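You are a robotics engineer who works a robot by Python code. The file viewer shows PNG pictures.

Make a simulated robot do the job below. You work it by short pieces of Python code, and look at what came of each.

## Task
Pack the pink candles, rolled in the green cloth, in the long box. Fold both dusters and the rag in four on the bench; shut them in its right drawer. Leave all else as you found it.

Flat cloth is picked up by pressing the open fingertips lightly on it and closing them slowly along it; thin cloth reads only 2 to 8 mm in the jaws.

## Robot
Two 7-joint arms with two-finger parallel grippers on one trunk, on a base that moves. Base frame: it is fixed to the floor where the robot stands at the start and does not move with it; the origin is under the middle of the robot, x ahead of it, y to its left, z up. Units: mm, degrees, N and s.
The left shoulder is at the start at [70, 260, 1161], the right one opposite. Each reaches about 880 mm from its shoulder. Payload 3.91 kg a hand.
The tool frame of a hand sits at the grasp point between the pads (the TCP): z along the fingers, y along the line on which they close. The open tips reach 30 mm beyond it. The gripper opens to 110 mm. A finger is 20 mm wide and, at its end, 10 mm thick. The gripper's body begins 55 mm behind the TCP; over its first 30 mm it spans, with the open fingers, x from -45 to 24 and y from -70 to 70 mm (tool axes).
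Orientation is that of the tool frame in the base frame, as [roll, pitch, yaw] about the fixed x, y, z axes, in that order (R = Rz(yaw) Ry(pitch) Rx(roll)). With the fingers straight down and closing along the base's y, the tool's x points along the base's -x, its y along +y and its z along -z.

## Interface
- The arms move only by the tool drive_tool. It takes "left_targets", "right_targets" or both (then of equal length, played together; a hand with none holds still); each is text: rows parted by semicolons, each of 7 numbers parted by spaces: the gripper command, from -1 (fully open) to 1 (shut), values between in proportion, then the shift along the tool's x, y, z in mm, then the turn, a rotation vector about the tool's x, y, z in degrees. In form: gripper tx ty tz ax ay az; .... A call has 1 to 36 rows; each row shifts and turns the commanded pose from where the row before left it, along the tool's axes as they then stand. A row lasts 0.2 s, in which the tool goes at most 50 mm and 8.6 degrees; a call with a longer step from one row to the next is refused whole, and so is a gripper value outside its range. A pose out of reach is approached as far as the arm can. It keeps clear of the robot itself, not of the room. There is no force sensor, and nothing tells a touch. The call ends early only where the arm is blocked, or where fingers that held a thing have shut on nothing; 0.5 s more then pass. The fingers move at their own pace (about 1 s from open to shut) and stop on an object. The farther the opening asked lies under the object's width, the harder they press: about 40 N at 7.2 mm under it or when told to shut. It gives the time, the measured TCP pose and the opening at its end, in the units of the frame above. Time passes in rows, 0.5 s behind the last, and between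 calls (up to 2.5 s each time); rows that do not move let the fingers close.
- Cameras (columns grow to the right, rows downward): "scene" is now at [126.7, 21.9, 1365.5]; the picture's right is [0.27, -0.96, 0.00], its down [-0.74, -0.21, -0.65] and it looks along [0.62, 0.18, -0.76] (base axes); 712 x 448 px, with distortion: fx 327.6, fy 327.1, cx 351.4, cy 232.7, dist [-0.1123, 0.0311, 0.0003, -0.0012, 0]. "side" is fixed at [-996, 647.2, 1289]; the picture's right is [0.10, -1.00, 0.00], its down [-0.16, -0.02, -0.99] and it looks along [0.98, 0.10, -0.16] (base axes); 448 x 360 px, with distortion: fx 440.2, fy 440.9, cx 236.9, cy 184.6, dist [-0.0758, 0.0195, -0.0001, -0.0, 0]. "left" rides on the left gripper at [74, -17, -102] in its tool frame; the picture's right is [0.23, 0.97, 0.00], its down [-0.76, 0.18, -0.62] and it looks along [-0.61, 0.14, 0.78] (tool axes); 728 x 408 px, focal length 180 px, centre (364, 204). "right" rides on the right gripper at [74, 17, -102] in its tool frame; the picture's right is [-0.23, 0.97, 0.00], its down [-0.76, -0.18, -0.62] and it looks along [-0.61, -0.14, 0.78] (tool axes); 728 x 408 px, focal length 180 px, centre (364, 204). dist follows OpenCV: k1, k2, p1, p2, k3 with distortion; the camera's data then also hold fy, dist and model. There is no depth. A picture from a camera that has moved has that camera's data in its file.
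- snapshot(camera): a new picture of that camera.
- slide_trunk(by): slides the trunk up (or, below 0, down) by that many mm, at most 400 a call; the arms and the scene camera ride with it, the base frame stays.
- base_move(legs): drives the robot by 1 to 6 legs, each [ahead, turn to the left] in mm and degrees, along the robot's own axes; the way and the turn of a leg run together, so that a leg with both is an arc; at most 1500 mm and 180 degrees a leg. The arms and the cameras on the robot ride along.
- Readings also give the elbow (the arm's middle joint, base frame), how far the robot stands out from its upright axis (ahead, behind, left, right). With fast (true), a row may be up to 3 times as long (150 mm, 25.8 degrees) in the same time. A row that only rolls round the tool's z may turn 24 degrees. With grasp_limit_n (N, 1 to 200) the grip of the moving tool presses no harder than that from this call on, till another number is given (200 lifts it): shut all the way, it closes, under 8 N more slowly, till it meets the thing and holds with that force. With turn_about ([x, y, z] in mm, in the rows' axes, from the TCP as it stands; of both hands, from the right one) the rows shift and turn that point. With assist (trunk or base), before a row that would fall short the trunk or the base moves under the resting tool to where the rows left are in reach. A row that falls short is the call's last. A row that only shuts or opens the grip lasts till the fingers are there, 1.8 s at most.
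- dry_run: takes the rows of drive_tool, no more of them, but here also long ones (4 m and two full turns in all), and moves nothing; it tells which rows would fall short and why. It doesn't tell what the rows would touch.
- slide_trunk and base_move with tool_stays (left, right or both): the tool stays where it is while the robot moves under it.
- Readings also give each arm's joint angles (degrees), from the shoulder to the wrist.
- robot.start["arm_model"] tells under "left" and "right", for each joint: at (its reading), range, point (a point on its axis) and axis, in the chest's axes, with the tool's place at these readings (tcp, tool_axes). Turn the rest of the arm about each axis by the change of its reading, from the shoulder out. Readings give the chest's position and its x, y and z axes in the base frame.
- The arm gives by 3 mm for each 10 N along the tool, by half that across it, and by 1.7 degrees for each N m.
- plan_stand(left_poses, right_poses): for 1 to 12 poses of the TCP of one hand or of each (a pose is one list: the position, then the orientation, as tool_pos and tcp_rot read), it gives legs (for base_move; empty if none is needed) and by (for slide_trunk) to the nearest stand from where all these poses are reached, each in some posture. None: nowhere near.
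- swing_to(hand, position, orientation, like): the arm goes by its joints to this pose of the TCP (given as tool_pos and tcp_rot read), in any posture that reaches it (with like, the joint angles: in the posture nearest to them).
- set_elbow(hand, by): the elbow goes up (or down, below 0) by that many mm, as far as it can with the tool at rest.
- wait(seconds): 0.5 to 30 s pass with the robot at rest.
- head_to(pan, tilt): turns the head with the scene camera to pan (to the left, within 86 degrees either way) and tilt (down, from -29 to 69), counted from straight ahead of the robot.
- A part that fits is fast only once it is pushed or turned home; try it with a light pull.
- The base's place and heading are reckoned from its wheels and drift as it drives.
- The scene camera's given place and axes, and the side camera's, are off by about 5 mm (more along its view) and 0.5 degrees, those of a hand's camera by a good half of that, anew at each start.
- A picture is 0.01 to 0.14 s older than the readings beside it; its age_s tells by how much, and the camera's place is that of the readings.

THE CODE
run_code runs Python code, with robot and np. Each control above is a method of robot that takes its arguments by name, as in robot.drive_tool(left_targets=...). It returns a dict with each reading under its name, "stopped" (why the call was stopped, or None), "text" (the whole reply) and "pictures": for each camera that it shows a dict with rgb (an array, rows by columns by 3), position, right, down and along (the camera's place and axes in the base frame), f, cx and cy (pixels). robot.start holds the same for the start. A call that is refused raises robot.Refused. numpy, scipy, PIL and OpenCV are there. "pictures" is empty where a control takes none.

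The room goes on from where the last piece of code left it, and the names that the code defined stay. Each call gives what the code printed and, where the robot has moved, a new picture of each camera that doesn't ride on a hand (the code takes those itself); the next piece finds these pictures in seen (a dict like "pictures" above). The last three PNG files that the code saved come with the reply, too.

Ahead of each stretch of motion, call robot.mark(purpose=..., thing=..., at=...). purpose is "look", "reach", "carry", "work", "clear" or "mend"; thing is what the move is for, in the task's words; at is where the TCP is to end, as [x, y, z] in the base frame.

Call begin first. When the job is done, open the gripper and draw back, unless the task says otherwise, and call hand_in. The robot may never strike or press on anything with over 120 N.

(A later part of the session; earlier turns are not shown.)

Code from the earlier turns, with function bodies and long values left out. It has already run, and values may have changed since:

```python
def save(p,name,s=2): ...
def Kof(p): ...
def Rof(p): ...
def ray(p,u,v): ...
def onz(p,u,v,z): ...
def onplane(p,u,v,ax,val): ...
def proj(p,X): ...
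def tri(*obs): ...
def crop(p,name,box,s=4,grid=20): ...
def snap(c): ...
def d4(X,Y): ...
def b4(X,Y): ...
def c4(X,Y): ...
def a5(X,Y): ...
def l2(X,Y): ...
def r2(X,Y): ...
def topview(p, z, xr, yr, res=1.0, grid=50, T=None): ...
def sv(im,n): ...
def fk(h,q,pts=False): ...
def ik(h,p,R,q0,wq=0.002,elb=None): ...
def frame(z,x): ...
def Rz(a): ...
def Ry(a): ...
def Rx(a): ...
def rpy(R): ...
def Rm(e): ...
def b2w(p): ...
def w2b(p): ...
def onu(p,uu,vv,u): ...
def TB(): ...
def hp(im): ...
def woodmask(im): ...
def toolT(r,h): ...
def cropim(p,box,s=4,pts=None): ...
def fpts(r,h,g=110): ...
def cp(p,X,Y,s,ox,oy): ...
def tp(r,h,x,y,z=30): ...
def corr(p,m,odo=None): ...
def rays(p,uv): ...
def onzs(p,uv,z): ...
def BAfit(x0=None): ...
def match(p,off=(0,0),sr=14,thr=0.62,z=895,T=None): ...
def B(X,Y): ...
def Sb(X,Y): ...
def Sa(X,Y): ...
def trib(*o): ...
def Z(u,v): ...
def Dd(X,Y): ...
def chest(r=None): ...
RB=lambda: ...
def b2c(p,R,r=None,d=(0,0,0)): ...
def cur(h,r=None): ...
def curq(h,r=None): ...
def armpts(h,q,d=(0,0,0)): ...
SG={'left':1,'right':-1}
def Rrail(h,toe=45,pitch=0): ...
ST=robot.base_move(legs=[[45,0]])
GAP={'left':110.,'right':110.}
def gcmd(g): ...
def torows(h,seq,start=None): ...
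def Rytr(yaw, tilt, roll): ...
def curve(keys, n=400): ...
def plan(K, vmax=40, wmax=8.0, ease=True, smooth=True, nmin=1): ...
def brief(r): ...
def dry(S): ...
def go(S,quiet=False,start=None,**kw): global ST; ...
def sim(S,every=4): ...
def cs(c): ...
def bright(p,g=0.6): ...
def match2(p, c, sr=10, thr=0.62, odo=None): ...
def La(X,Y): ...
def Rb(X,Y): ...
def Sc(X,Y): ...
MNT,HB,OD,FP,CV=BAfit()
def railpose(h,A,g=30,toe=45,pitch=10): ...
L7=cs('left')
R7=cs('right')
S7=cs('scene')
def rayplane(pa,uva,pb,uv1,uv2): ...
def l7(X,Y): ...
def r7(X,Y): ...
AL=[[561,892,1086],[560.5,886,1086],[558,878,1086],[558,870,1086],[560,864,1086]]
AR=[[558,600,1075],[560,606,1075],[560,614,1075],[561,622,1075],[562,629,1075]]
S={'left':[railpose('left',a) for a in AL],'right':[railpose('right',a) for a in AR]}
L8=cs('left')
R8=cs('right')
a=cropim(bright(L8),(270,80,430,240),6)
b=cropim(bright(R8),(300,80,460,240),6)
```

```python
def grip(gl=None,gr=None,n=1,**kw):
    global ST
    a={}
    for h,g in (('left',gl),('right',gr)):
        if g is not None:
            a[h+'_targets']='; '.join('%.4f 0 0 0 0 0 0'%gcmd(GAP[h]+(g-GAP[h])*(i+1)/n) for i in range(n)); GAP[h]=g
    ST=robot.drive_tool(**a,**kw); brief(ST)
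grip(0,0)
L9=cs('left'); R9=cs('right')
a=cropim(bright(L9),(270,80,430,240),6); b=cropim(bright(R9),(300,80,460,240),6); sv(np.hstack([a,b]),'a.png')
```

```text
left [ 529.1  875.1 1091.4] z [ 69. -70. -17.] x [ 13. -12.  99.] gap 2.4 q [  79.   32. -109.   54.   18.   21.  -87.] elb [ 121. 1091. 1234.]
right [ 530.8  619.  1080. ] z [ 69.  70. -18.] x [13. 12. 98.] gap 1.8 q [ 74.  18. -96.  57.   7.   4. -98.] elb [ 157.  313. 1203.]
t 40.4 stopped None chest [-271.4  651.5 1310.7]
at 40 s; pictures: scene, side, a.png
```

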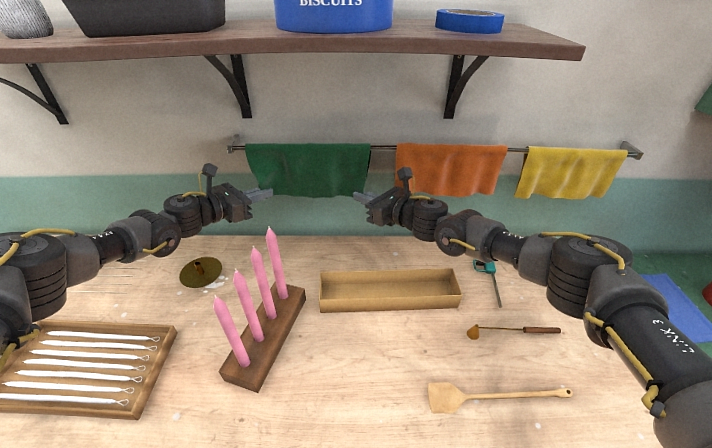

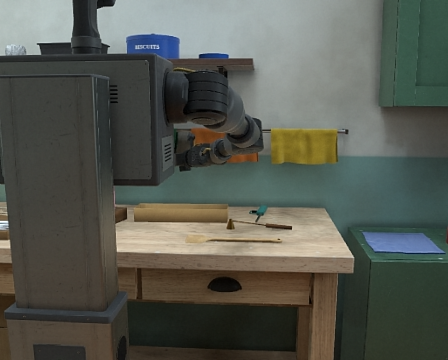

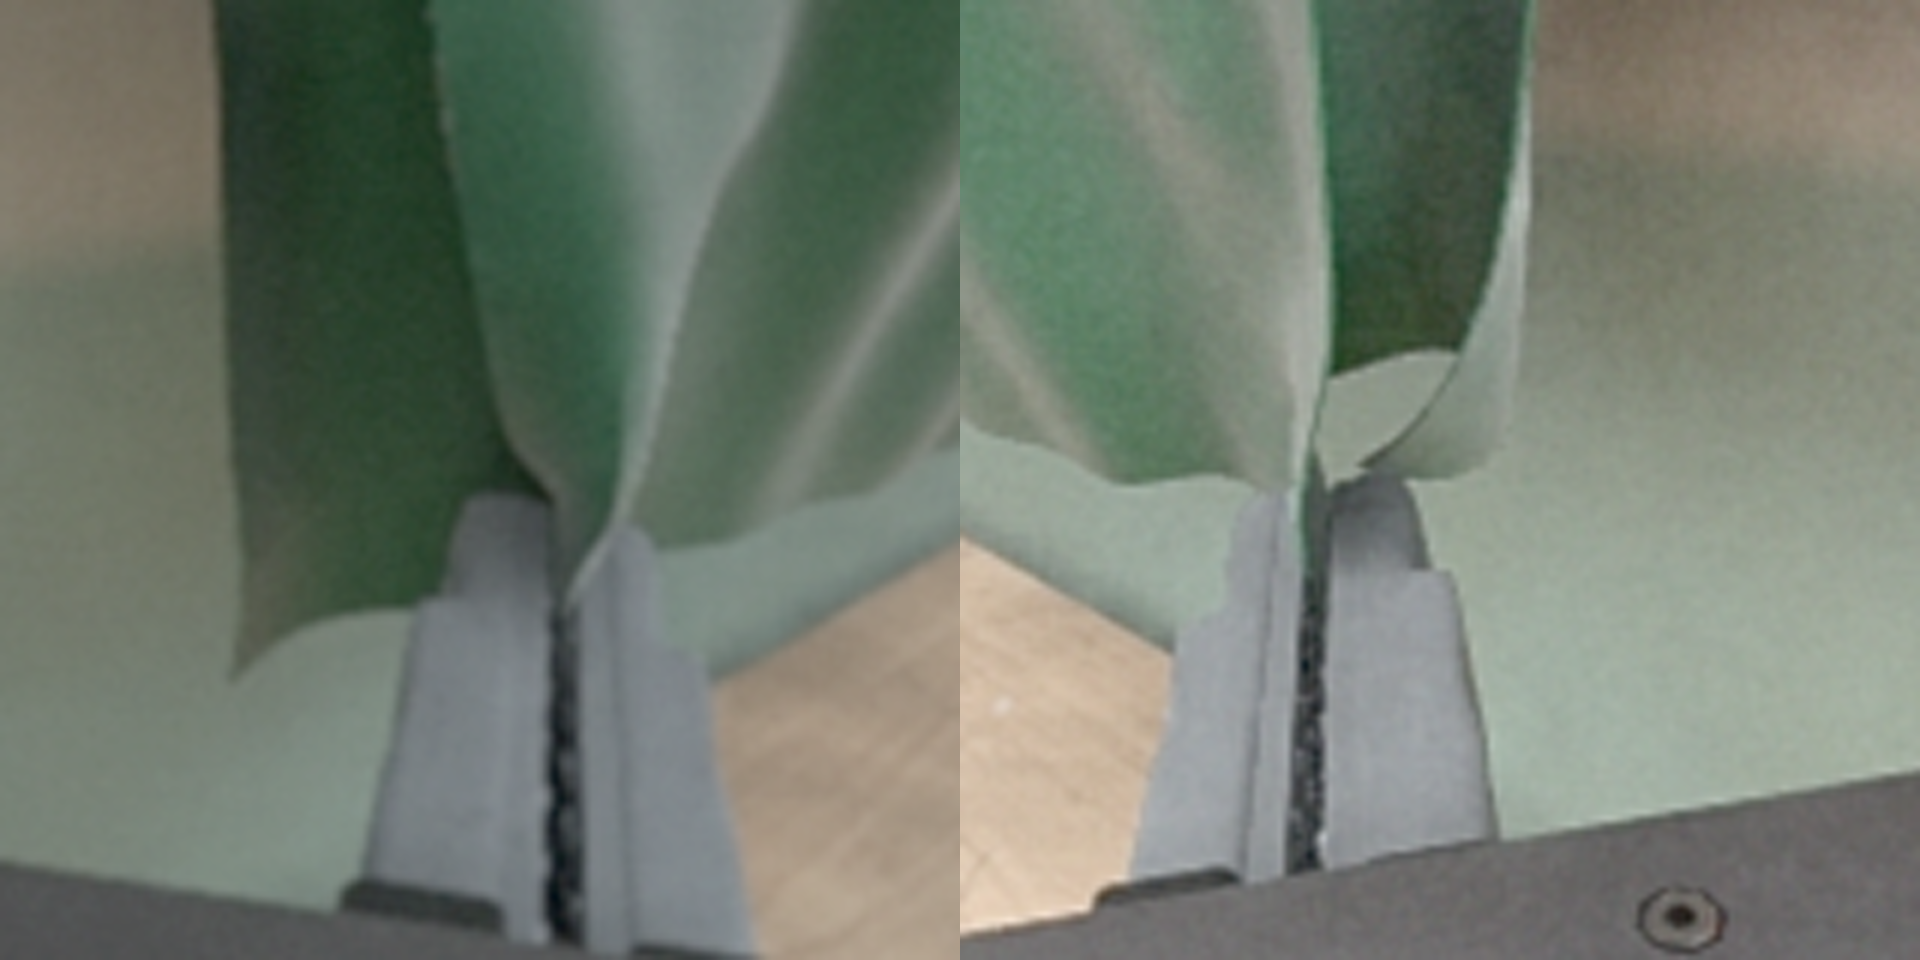

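```python
def Rtt(h,tilt,toe,roll=0): return Ry(tilt)@Rz(-SG[h]*toe)@frame([1,0,0],[0,0,1])@Rz(SG[h]*roll)
def tipkey(h,u,c,z,half,tilt,toe,g=0,roll=0):
    R=Rtt(h,tilt,toe,roll); return (np.array([u,c+SG[h]*half,z])-30*R[:,2],R,g)
def both(keys): return {h:[tipkey(h,*k) for k in keys] for h in('left','right')}
K=both([(505,746,1118,107,16,42),(440,740,1215,107,16,35),(375,712,1305,107,16,24),(305,650,1385,108,16,8)])
S=plan(K,28,8); sim(S,3); dry(S);
```

```text
left 0 tcp [ 518.  875. 1098.] q [  80.   34. -109.   61.   17.   17.  -85.] elb [ 115. 1105. 1243.] j5 [ 317. 1042. 1144.] err 0.0
left 3 tcp [ 465.  872. 1147.] q [  87.   44. -109.   85.    9.    1.  -80.] elb [  82. 1160. 1286.] j5 [ 267. 1043. 1203.] err 0.0
left 6 tcp [ 421.  865. 1215.] q [  96.   50. -108.  102.    0.  -13.  -76.] elb [  56. 1187. 1330.] j5 [ 224. 1034. 1276.] err 0.0
left 9 tcp [ 375.  847. 1279.] q [ 107.   51. -106.  116.  -14.  -30.  -64.] elb [  44. 1190. 1378.] j5 [ 178. 1000. 1353.] err 0.0
left 12 tcp [ 328.  816. 1337.] q [ 123.   41. -107.  126.  -41.  -43.  -31.] elb [  51. 1144. 1469.] j5 [ 126.  924. 1443.] err 0.0
left 15 tcp [ 283.  770. 1387.] q [ 142.   19. -112.  130.  -69.  -38.   15.] elb [  30. 1013. 1591.] j5 [  56.  799. 1500.] err 0.0
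left 16 tcp [ 276.  762. 1393.] q [ 144.   16. -112.  130.  -72.  -36.   19.] elb [  23.  994. 1603.] j5 [  46.  783. 1504.] err 0.0
right 0 tcp [ 519.  619. 1090.] q [ 74.  20. -96.  63.   6.  -0. -96.] elb [ 155.  298. 1208.] j5 [ 332.  434. 1139.] err 0.0
right 3 tcp [ 464.  619. 1149.] q [ 78.  28. -92.  86.  -2. -19. -86.] elb [ 145.  247. 1239.] j5 [ 287.  430. 1202.] err 0.0
right 6 tcp [ 421.  616. 1215.] q [ 85.  31. -89. 101. -12. -34. -77.] elb [ 142.  226. 1280.] j5 [ 248.  434. 1274.] err 0.0
right 9 tcp [ 375.  605. 1279.] q [ 95.  32. -86. 113. -34. -48. -56.] elb [ 140.  223. 1340.] j5 [ 201.  448. 1362.] err 0.0
right 12 tcp [ 328.  581. 1337.] q [112.  27. -88. 122. -69. -50. -13.] elb [ 129.  254. 1444.] j5 [ 131.  488. 1454.] err 0.0
right 15 tcp [ 283.  544. 1387.] q [ 142.   18. -111.  131.  -72.  -38.   18.] elb [  40.  304. 1593.] j5 [  54.  518. 1499.] err 0.0
right 16 tcp [ 276.  538. 1393.] q [ 145.   17. -113.  131.  -72.  -36.   21.] elb [  26.  309. 1606.] j5 [  45.  518. 1504.] err 0.0
17 rows: every row is in reach
at 40 s; pictures: scene, side
```

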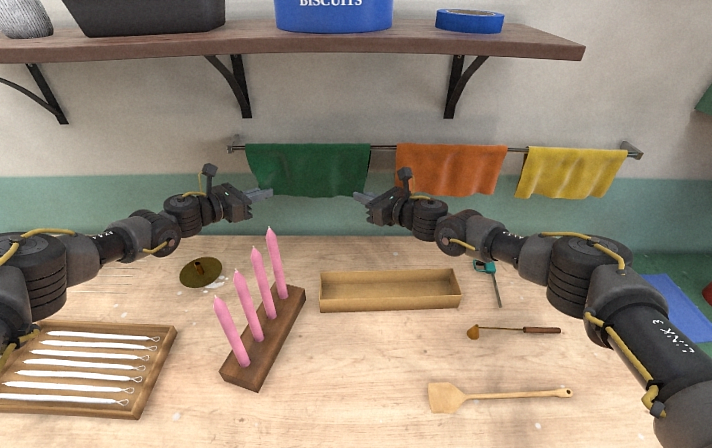

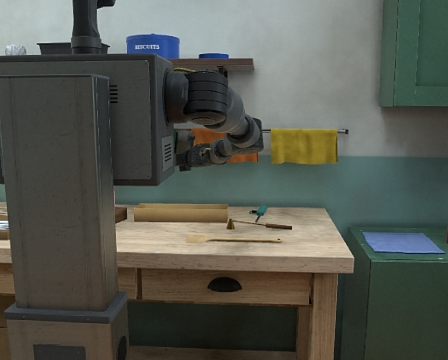

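```python
robot.mark(purpose='carry',thing='the green cloth',at=b2w([10,750,910]).round().tolist())
K=both([(505,746,1118,107,16,42),(440,740,1210,107,16,37),(375,712,1295,107,16,30),(300,648,1365,108,18,20)])
S=plan(K,28,8); go(S)
save(cs('scene'),'a.png',2); save(cs('left'),'b.png',2); save(cs('right'),'c.png',2)
```

```text
left [ 271.8  764.2 1373.1] z [ 90. -34. -29.] x [30. -0. 95.] gap 2.4 q [ 138.   28. -111.  133.  -54.  -40.   -2.] elb [  31. 1071. 1563.]
right [ 271.6  528.1 1372.6] z [ 89.  34. -28.] x [30. -0. 95.] gap 1.8 q [126.  35. -93. 135. -70. -39.  -2.] elb [  69.  206. 1505.]
t 44.0 stopped None chest [-271.8  651.6 1311. ]
at 45 s; pictures: scene, side, a.png, b.png, c.png
```

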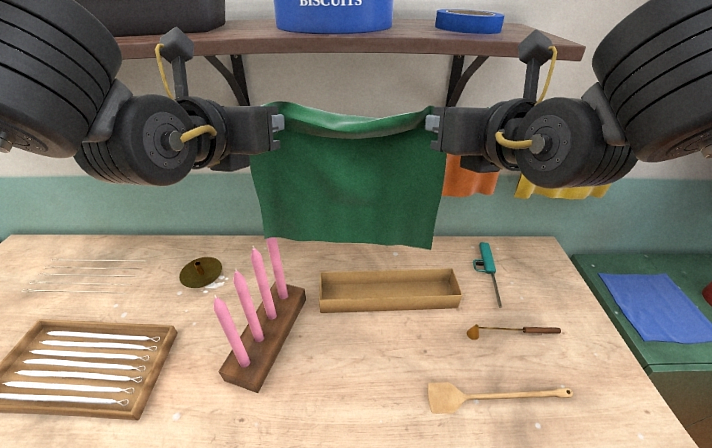

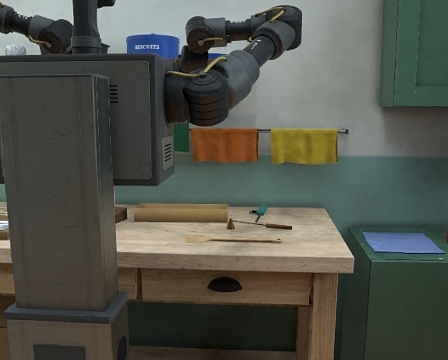

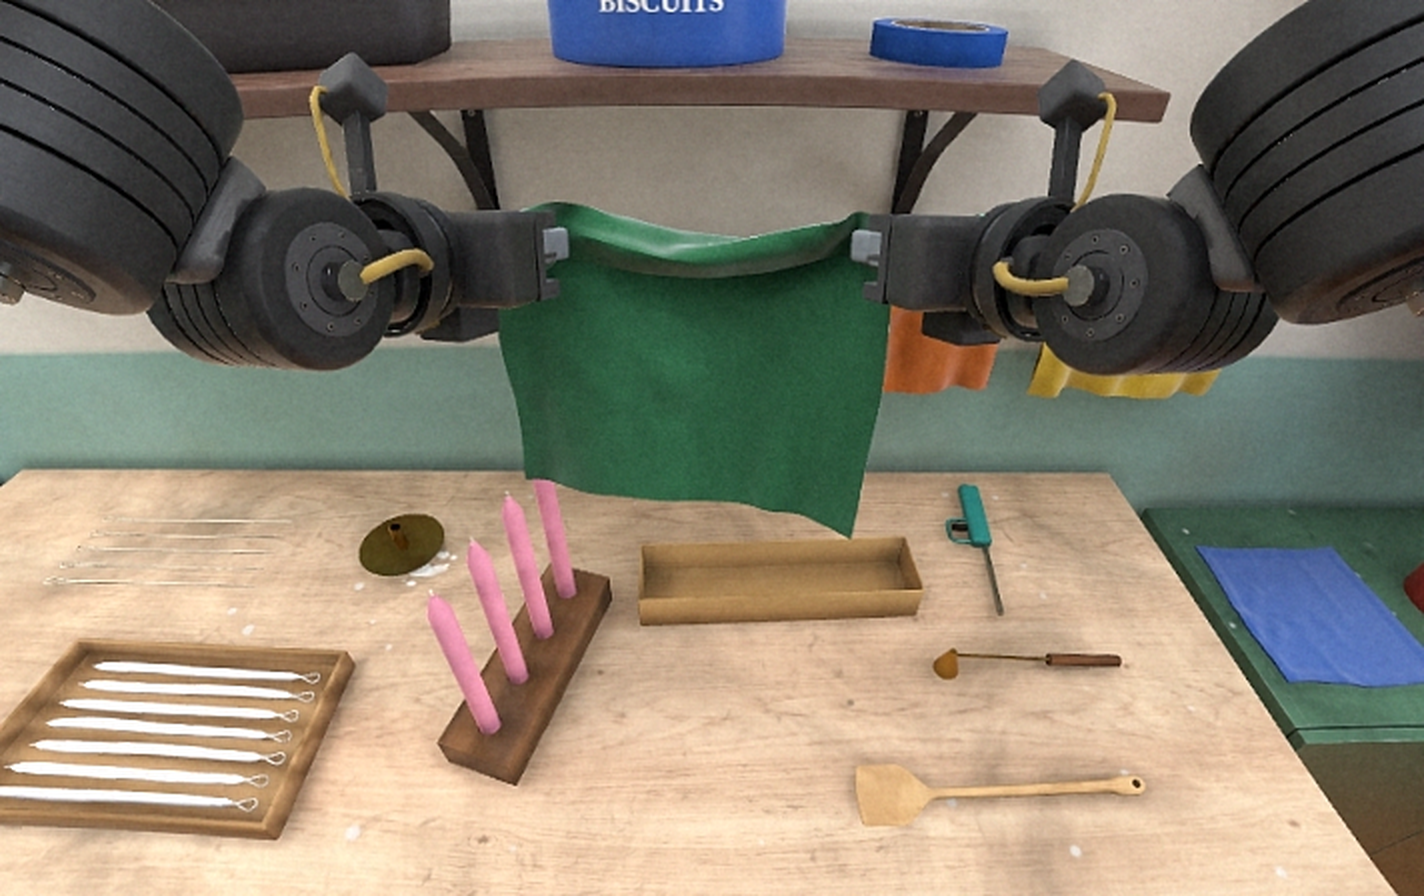

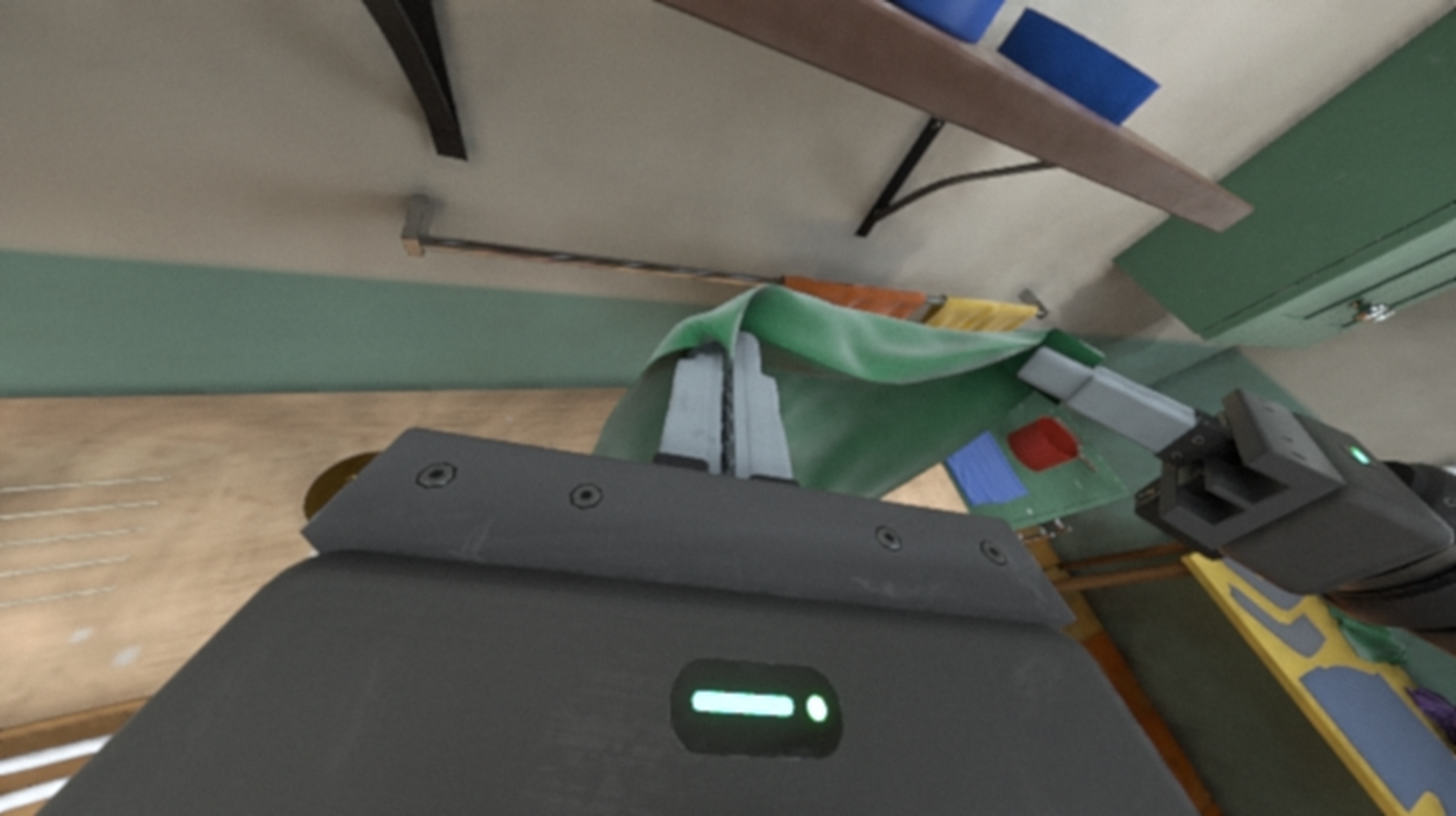

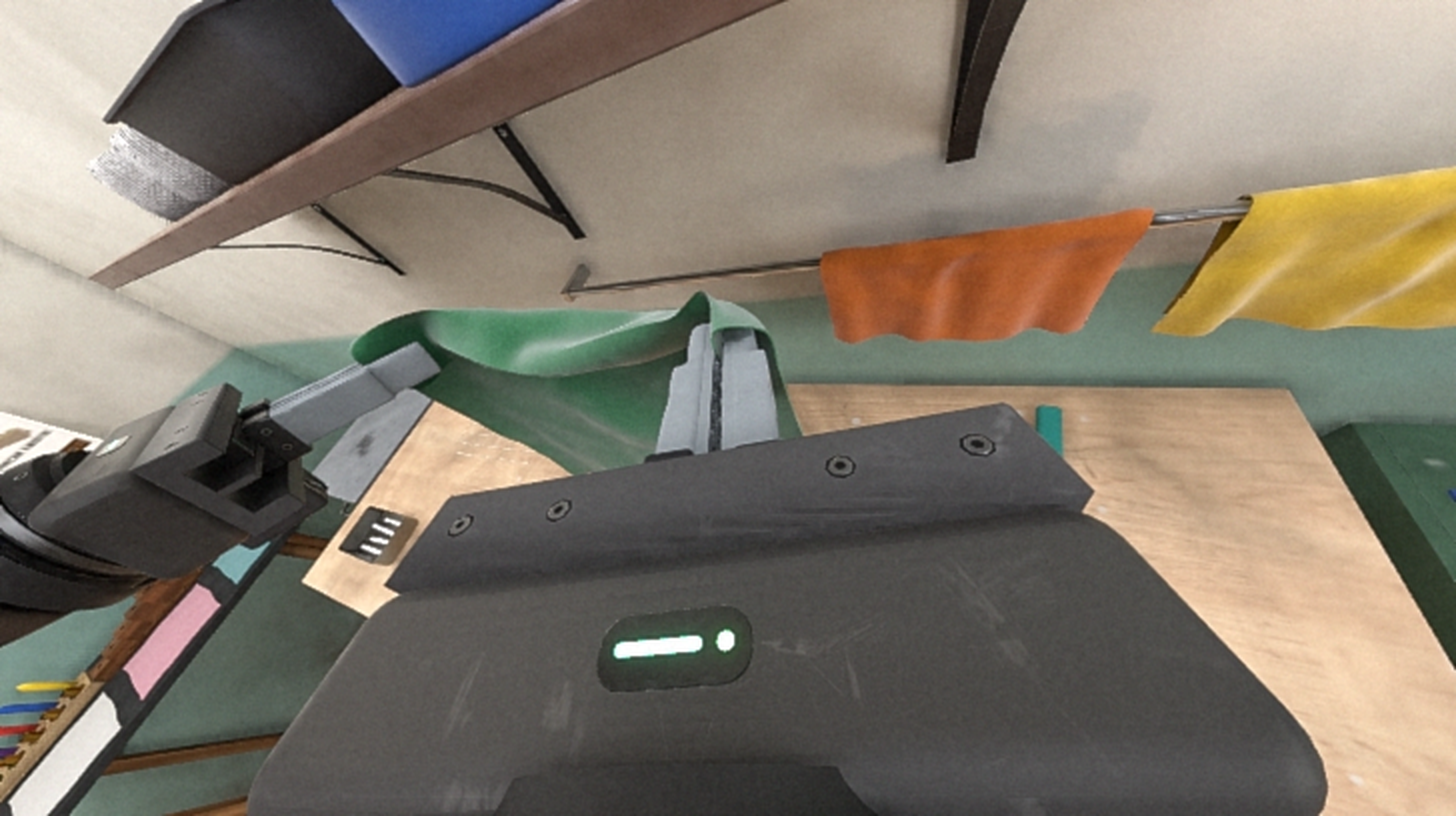

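```python
S10=cs('scene'); crop(bright(S10,0.8),'a.png',(230,90,470,290),7)
for n,(X,Y) in dict(BL=(527,478),BR=(853,537),Bm=(700,500),Lm=(500,330),Rm=(888,330)).items(): print(n,onu(S10,X/2-.25,Y/2-.25,300),onu(S10,X/2-.25,Y/2-.25,330))
print(proj(S10,FP['w4']))
```

```text
BL [ 300.  809. 1143.] [ 330.  820. 1117.]
BR [ 300.  502. 1067.] [ 330.  492. 1035.]
Bm [ 300.  653. 1117.] [ 330.  653. 1089.]
Lm [ 300.  805. 1294.] [ 330.  815. 1278.]
Rm [ 300.  509. 1295.] [ 330.  500. 1279.]
[[268.8 225.7]]
at 47 s; pictures: a.png
```

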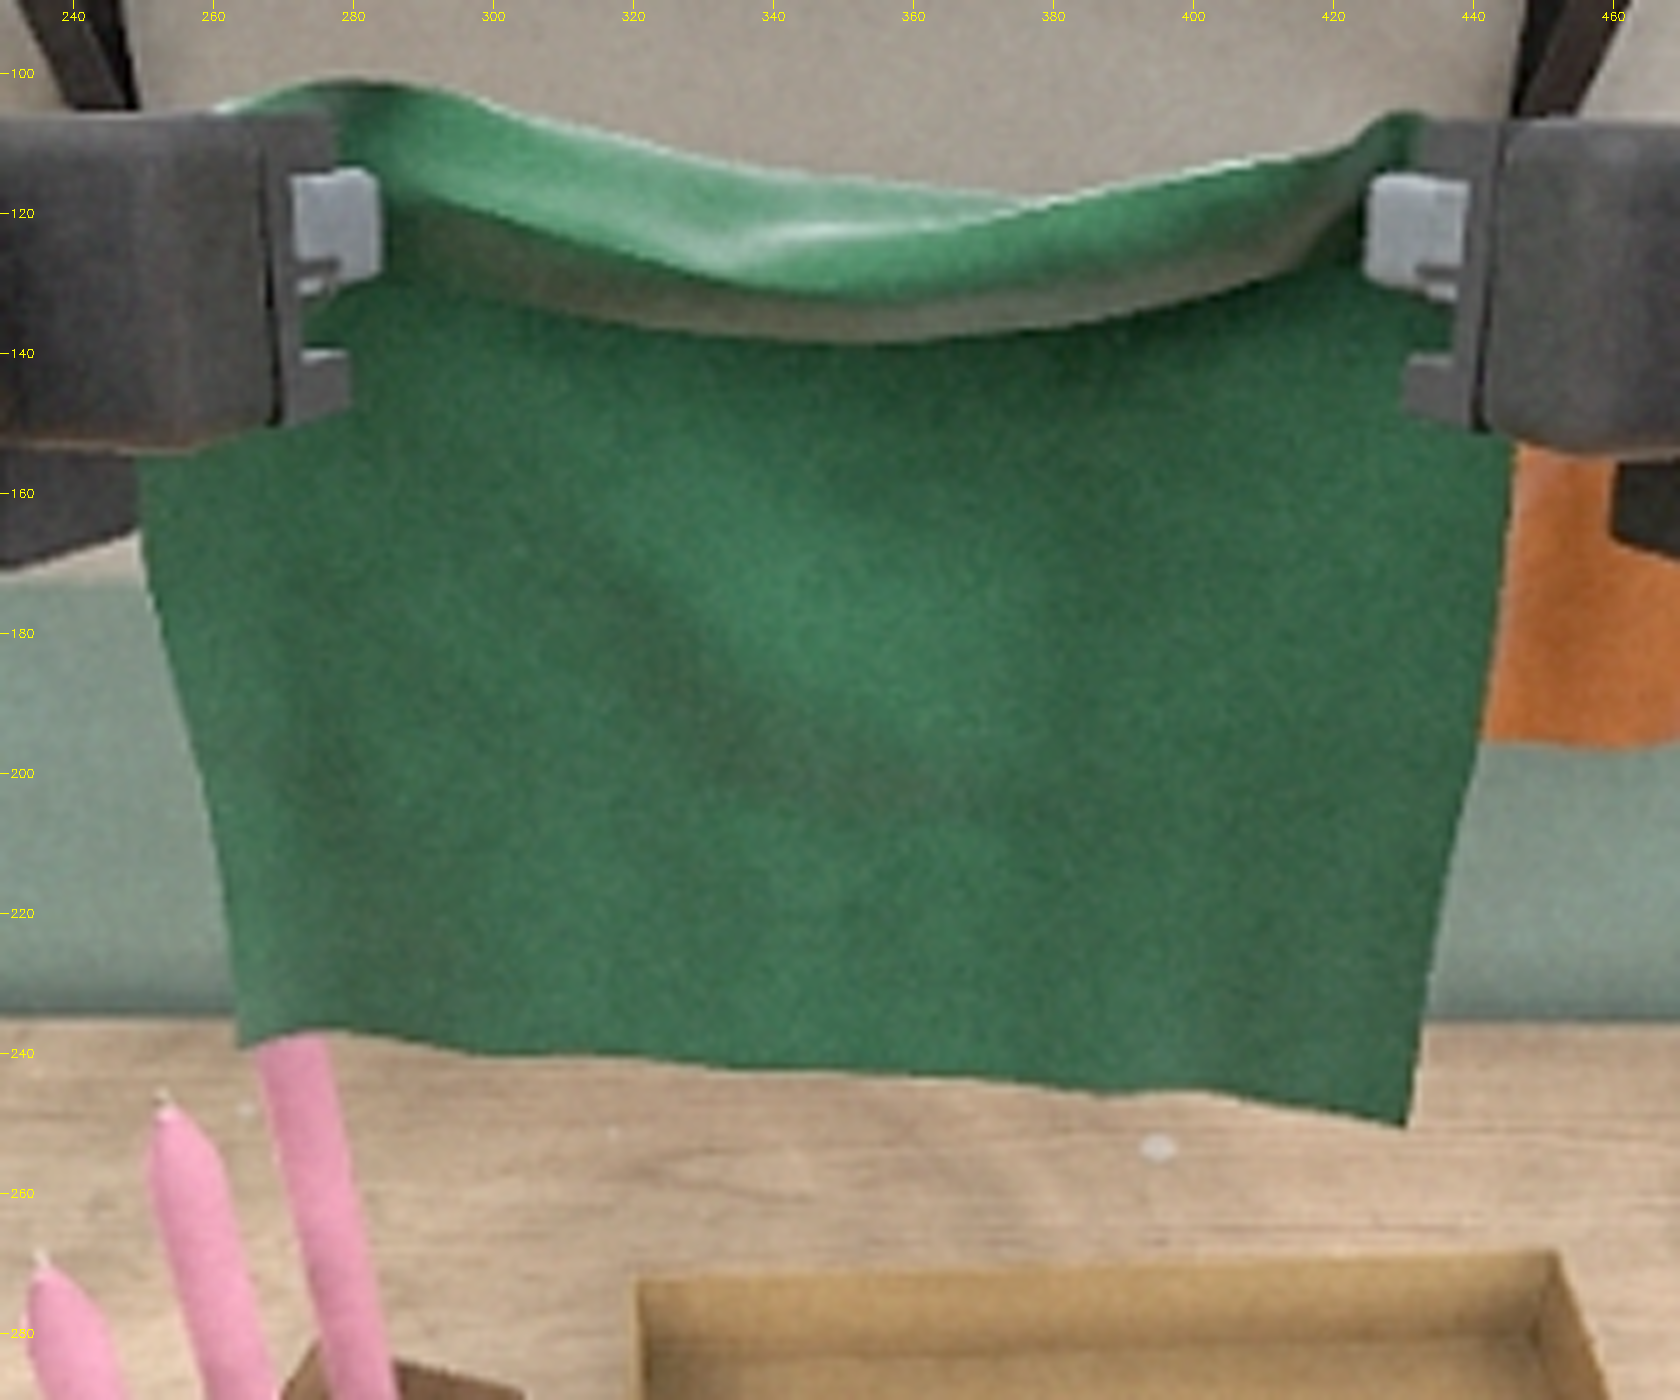

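```python
CAND=[np.array(w2b(FP['w%d'%i])) for i in (1,2,3,4)]
def handpts(h,p,R,g):
    s=SG[h]; pts=[]
    for z in (30,10,-10,-30,-55):
        t=10 if z>15 else 17
        for x in(-10,10):
            for y in (g/2,g/2+t): pts+= [[x,y,z],[x,-y,z]]
    yb=max(62,g/2+20)
    for z in(-55,-78,-100):
        for x in np.linspace(-45,24,5):
            for y in np.linspace(-yb,yb,9): pts.append([x,y,z])
    for dx in(-18,18):
        for dy in(-18,18):
            for dz in(-18,18): pts.append([82+dx,-17*s+dy,-112+dz])
    for z in(-115,-140,-165):
        for a in np.linspace(0,2*np.pi,12,endpoint=False): pts.append([43*np.cos(a),43*np.sin(a),z])
    return np.array(pts)@R.T+p
def dbox(P,c,ang,half):
    Q=(P-c)@Rz(ang); d=np.abs(Q)-half; return np.linalg.norm(np.maximum(d,0),axis=1)+np.minimum(d.max(1),0)
def dcand(P,c): return np.hypot(np.hypot(P[:,0]-c[0],P[:,1]-c[1]),np.maximum(P[:,2]-c[2]+10,0))-10.5
OBS={'stand':lambda P:dbox(P,np.array([264.4,837.2,HB+24]),-17,np.array([125,37,24])),
     'box':lambda P:dbox(P,np.array([383,556,HB+25]),2.5,np.array([45,170,25])),
     'bench':lambda P:dbox(P,np.array([310,950,HB-25]),0,np.array([310,950,25])),
     'shelf':lambda P:dbox(P,np.array([505,950,1435]),0,np.array([125,660,16])),
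     'snuffer':lambda P:dbox(P,np.array([277,265,HB+18]),0,np.array([18,120,18])),
     'tray':lambda P:dbox(P,np.array([170,1230,HB+16]),0,np.array([105,175,16]))}
for i in range(4): OBS['c%d'%(i+1)]=(lambda P,i=i:dcand(P,CAND[i]))
def clear(S,arm=True,lim=40):
    for h in S:
        q=curq(h); best={}; worst=0; qs=[]
        for i,(p,R,g) in enumerate(S[h]):
            P=handpts(h,p,R,g); rad=np.zeros(len(P))
            if arm:
                q,e1,e2=ik(h,*b2c(p,R),q,wq=0.01); worst=max(worst,e1); A=armpts(h,q); qs.append(q)
                ex=[A[5],A[4]]+[A[4]+(A[3]-A[4])*t for t in(.25,.5,.75,1)]+[A[3]+(A[1]-A[3])*t for t in(.25,.5)]
                P=np.vstack([P,ex]); rad=np.r_[rad,[58,64,55,50,60,75,62,60]]
            for n,f in OBS.items():
                d=(f(P)-rad).min()
                if d<best.get(n,(1e9,))[0]: best[n]=(round(float(d),1),i)
        print(h,{n:v for n,v in best.items() if v[0]<lim},'ikerr %.1f'%worst, ('qmin %s qmax %s'%(np.min(qs,0).round(),np.max(qs,0).round())) if arm else '')
def laykeys(keys,skew=0):
    K=both(keys)
    for h in K: K[h]=[(p+np.array([SG[h]*skew,0,0]),R,g) for p,R,g in K[h]]
    return K
K=laykeys([(290,630,1270,110,24,14),(294,628,1165,112,32,4),(228,632,1102,112,38,0),(152,636,1027,112,45,2),(82,640,948,112,54,12),(42,642,905,112,60,20),(22,643,891,112,62,22)],6)
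S=plan(K,26,8); clear(S); dry(S);
```

```text
left {'bench': (5.5, 22)} ikerr 14.6 qmin [  56.  -23. -147.  128.  -84.  -83.  -53.] qmax [ 138.   37. -112.  144.   18.  -40.   84.]
right {'bench': (5.5, 22)} ikerr 32.0 qmin [  15.  -23. -147.  137.  -76.  -91. -104.] qmax [133.  46. -73. 144.   1. -40.  78.]
23 rows: left hand would fall short: row 14, 15, 16, 17, 18, 19, 22 (row 14: the arm would meet the robot's body; short by 9.0 mm and 1.0 degrees; another posture of the arm reaches the last pose; with assist the robot looks for a place from which the rows are in reach)
right hand would fall short: row 12, 13, 14, 15, 16, 17, 18, 19, 20, 21, 22, 23 (row 12: the arm would meet the robot's body; short by 21.0 mm and 1.0 degrees; the last pose is in reach with the trunk moved by 50.0 mm; with assist the robot looks for a place from which the rows are in reach)
at 47 s; pictures: scene, side
```

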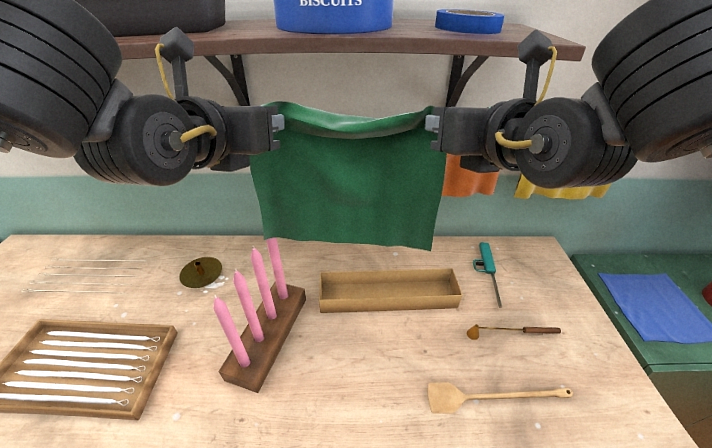

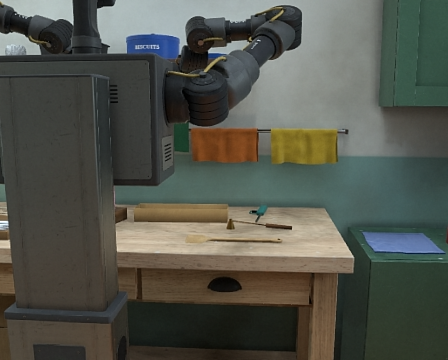

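```python
def shiftS(S,d): return {h:[(p+np.array(d,float),R,g) for p,R,g in S[h]] for h in S}
K=laykeys([(290,630,1270,110,32,16),(294,628,1165,112,48,10),(228,632,1102,112,60,8),(152,636,1027,112,70,10),(82,640,948,112,78,18),(42,642,905,112,82,24),(22,643,891,112,82,26)],6)
S=plan(K,26,8); clear(S); dry(S)
for d in (50,80):
    print(d); clear(shiftS(S,[d,0,0]),lim=-100); dry(shiftS(S,[d,0,0]))
```

```text
left {'bench': (7.8, 22), 'c1': (25.3, 18)} ikerr 0.0 qmin [  82.   12. -131.  122.  -58.  -45.  -13.] qmax [ 138.   29. -112.  139.  -27.  -20.   24.]
right {'bench': (7.8, 22)} ikerr 0.0 qmin [  82.   17. -135.  129.  -71.  -48.  -19.] qmax [127.  34. -95. 143. -22. -22.  25.]
23 rows: every row is in reach
50
left {} ikerr 0.0 qmin [  82.   15. -124.  111.  -57.  -37.  -15.] qmax [ 132.   32. -112.  131.  -33.  -17.   12.]
right {} ikerr 0.0 qmin [  71.   27. -109.  118.  -72.  -38.  -18.] qmax [120.  41. -93. 135. -44. -20.  12.]
23 rows: every row is in reach
80
left {} ikerr 0.0 qmin [  84.   16. -124.  105.  -55.  -35.  -21.] qmax [ 130.   32. -113.  127.  -32.  -14.    5.]
right {} ikerr 0.0 qmin [  73.   27. -108.  111.  -70.  -37.  -25.] qmax [118.  41. -93. 130. -44. -19.   4.]
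23 rows: every row is in reach
at 47 s; pictures: scene, side
```

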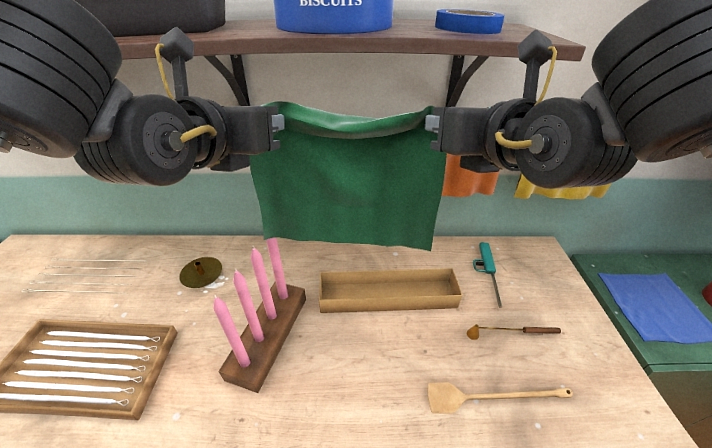

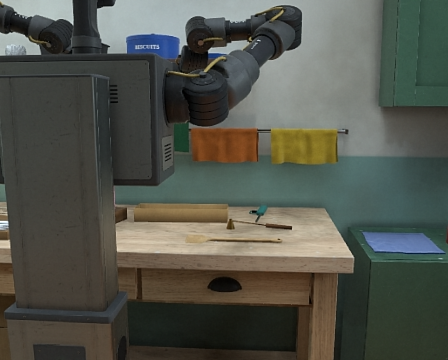

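```python
K=laykeys([(290,630,1270,110,32,16),(294,628,1165,112,48,10),(228,632,1102,112,60,6),(152,636,1027,112,70,6),(82,640,948,112,78,13),(42,642,905,112,82,20),(22,643,892,112,82,25)],6)
S=plan(K,26,8); clear(S,arm=False); go(S)
ST=robot.head_to(pan=0,tilt=56)
S11=cs('scene'); L11=cs('left'); R11=cs('right')
save(S11,'a.png',2); sv(np.vstack([L11['rgb'],R11['rgb']]).repeat(2,0).repeat(2,1),'b.png')
def top(p,n='c.png',z=None,xr=(-60,460),yr=(330,950),res=0.5): sv(topview(p,HB if z is None else z,xr,yr,res,50,TB()),n)
top(S11)
```

```text
left {'bench': (8.9, 22), 'c1': (36.7, 19)} ikerr 0.0 
right {'bench': (8.9, 22)} ikerr 0.0 
left [ 23.9 765.8 918.4] z [ 13. -42. -90.] x [99.  0. 14.] gap 2.4 q [  78.   30. -122.  138.  -38.  -45.   -8.] elb [ 122. 1083. 1223.]
right [ 11.4 519.3 919.2] z [ 13.  42. -90.] x [99. -0. 14.] gap 1.8 q [  70.   37. -114.  142.  -47.  -48.   -8.] elb [ 102.  192. 1192.]
t 52.1 stopped None chest [-271.7  651.4 1311.6]
at 53 s; pictures: scene, side, a.png, b.png, c.png
```

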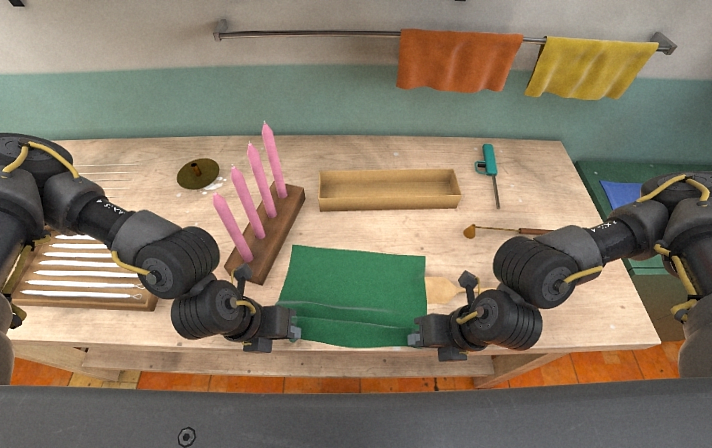

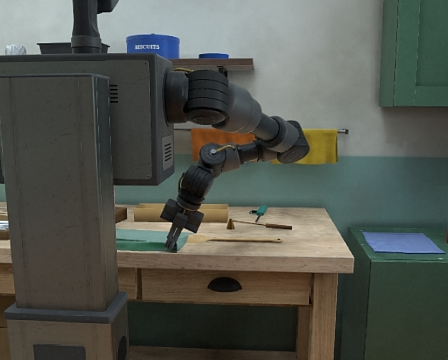

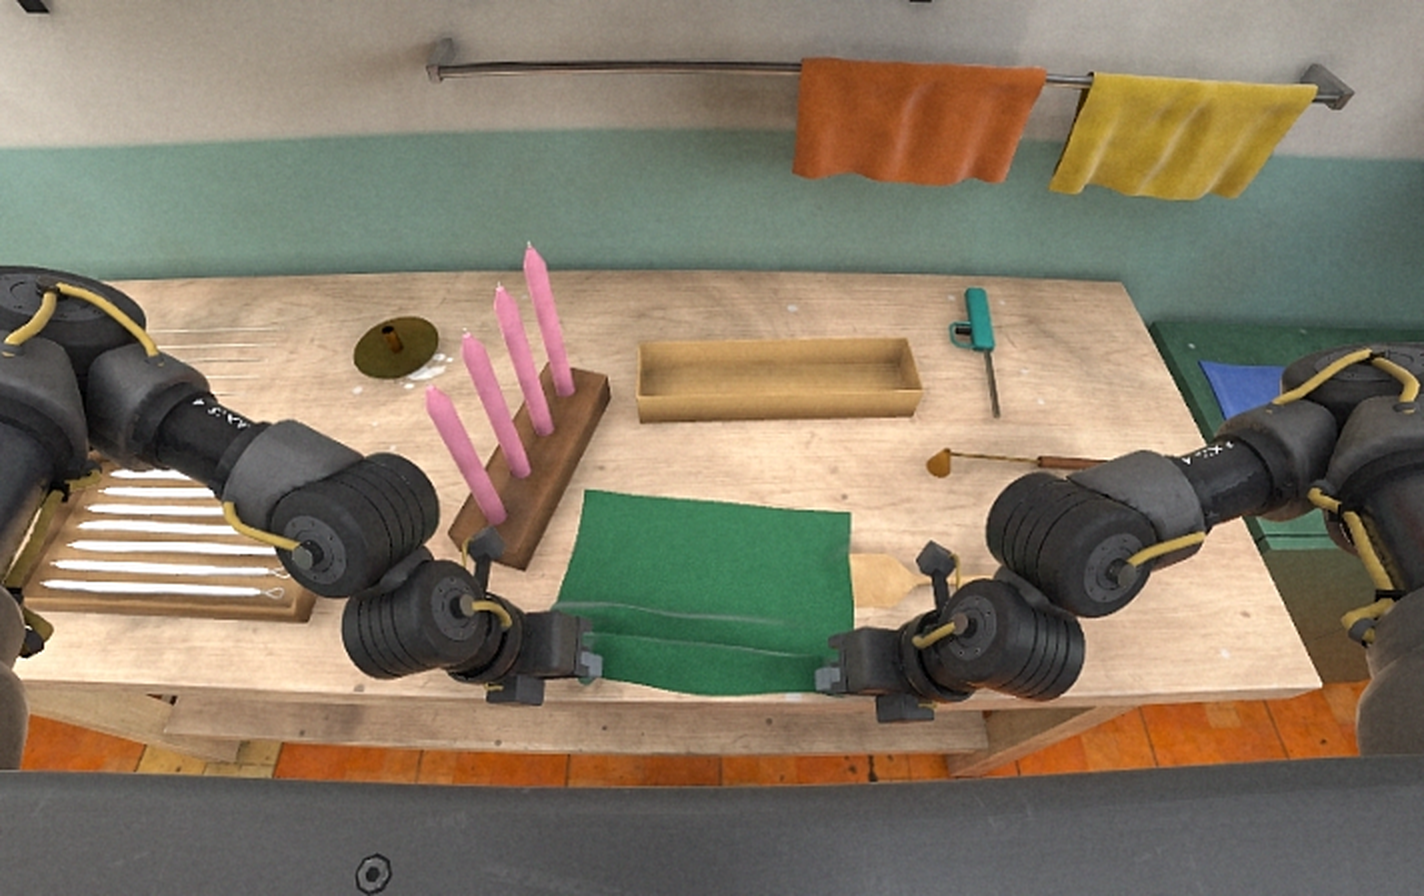

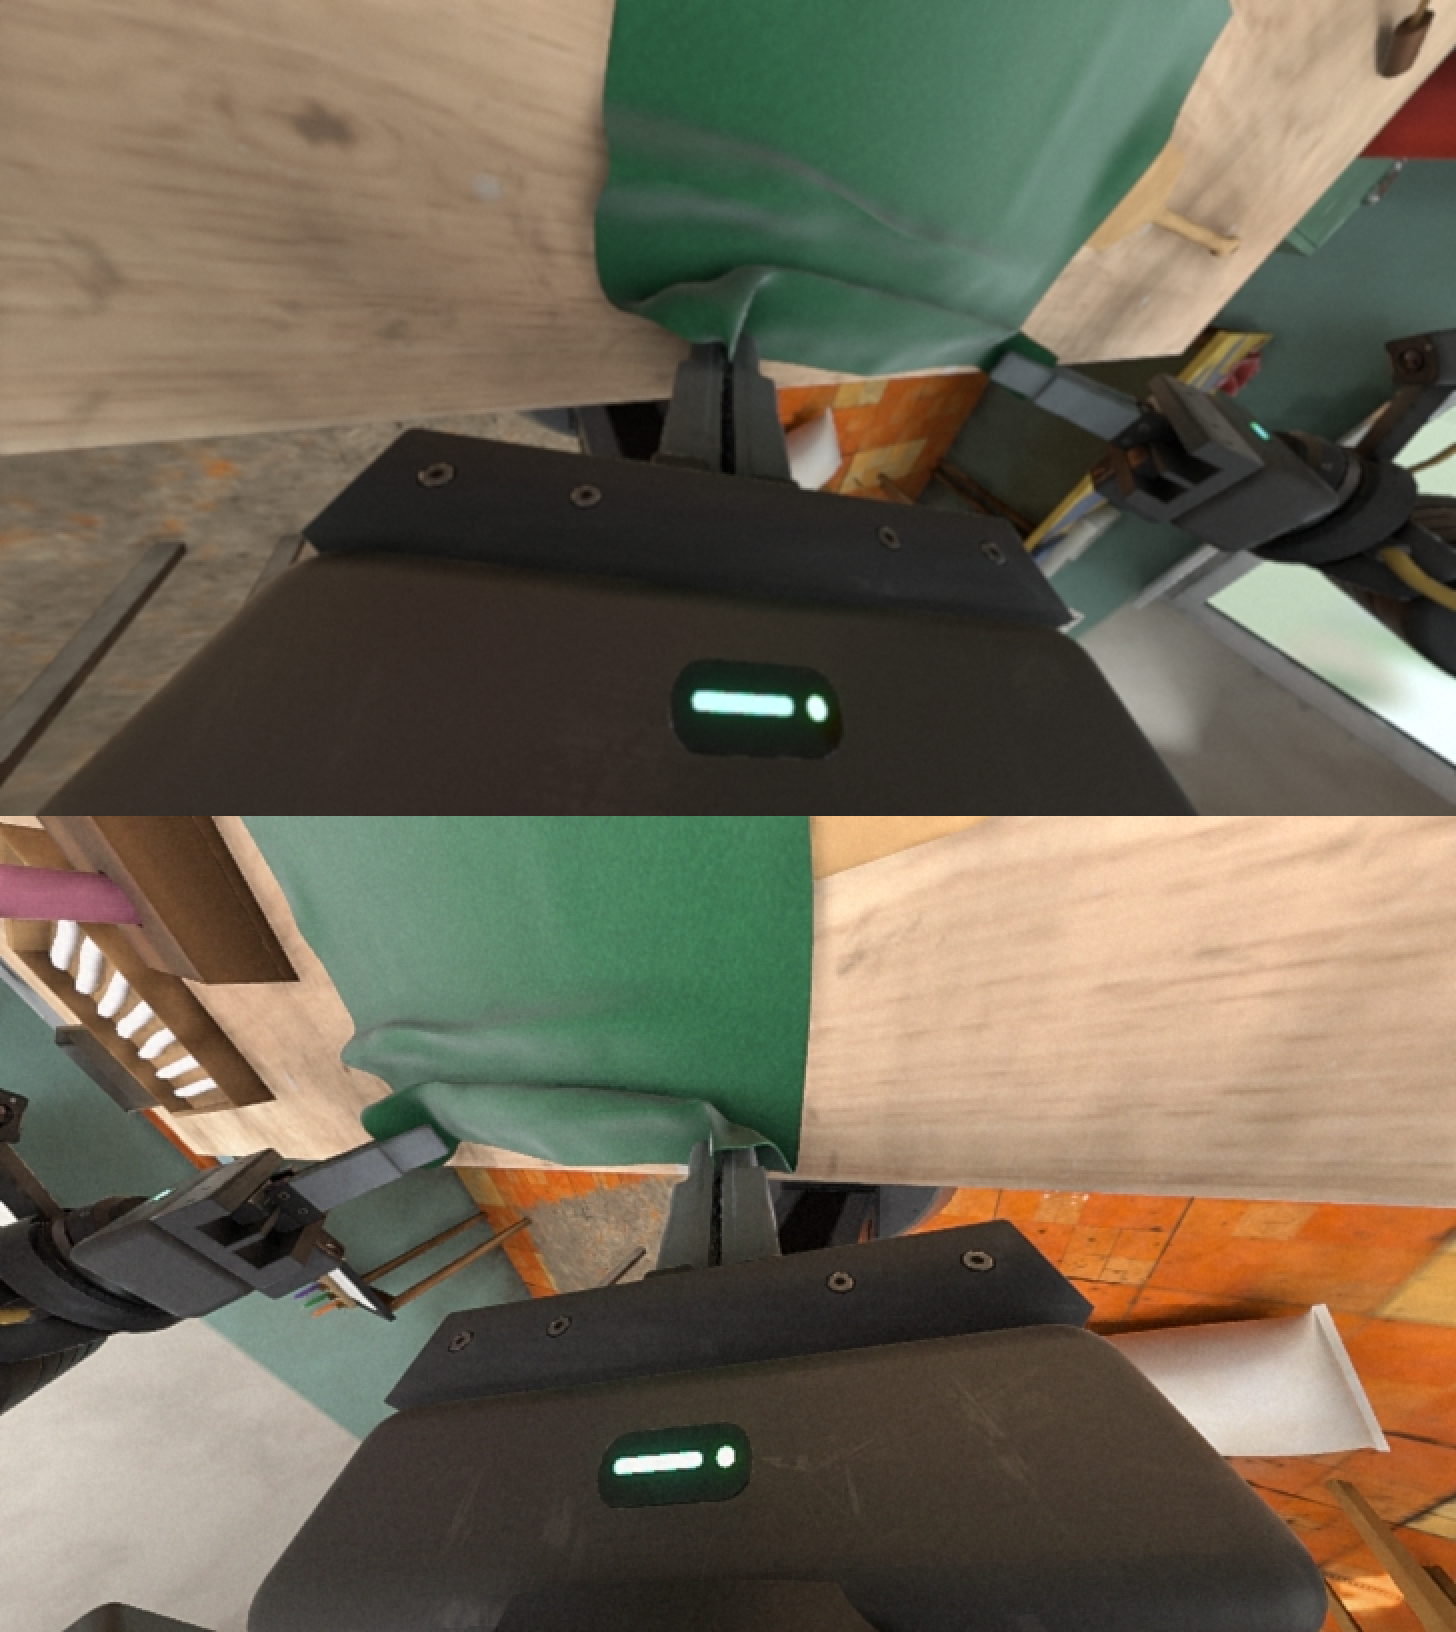

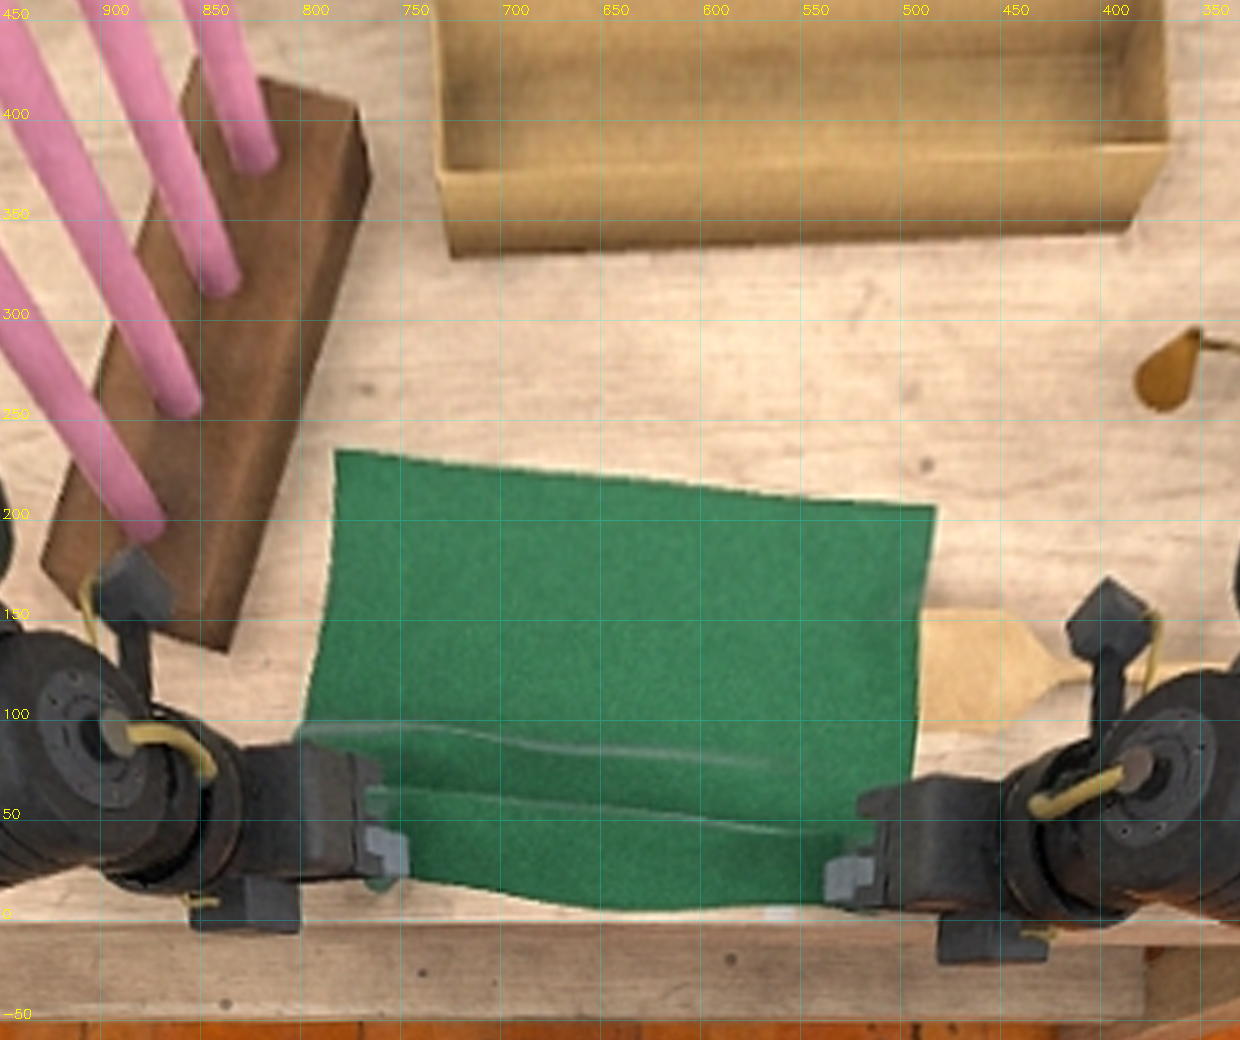

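```python
robot.mark(purpose='mend',thing='the green cloth',at=b2w([10,750,910]).round().tolist())
K=laykeys([(60,640,950,112,80,14),(140,632,1060,112,72,6),(235,624,1170,112,62,6),(320,620,1205,112,58,8)],4)
S=plan(K,36,8); clear(S); d=dry(S)
if d['every row is in reach']:
    go(S); S12=cs('scene'); L12=cs('left'); R12=cs('right'); save(S12,'a.png',2); sv(np.vstack([L12['rgb'],R12['rgb']]).repeat(2,0).repeat(2,1),'b.png')
```

```text
left {'bench': (24.0, 0)} ikerr 0.0 qmin [  85.    2. -133.  109.  -44.  -44.    3.] qmax [ 139.   24. -126.  141.  -40.    1.   30.]
right {'bench': (24.7, 0)} ikerr 3.9 qmin [  80.    2. -147.  116.  -47.  -47.    1.] qmax [ 142.   31. -122.  144.  -24.   -1.   28.]
14 rows: right hand would fall short: row 3 (row 3: joint 3, 4 at its end (1 is at the shoulder); short by 34.0 mm and 4.0 degrees; another posture of the arm reaches the last pose; with assist the robot looks for a place from which the rows are in reach)
Traceback (most recent call last):
  File "code33", line 5, in <module>
    if d['every row is in reach']:
       ~^^^^^^^^^^^^^^^^^^^^^^^^^
KeyError: 'every row is in reach'
at 53 s; pictures: scene, side
```

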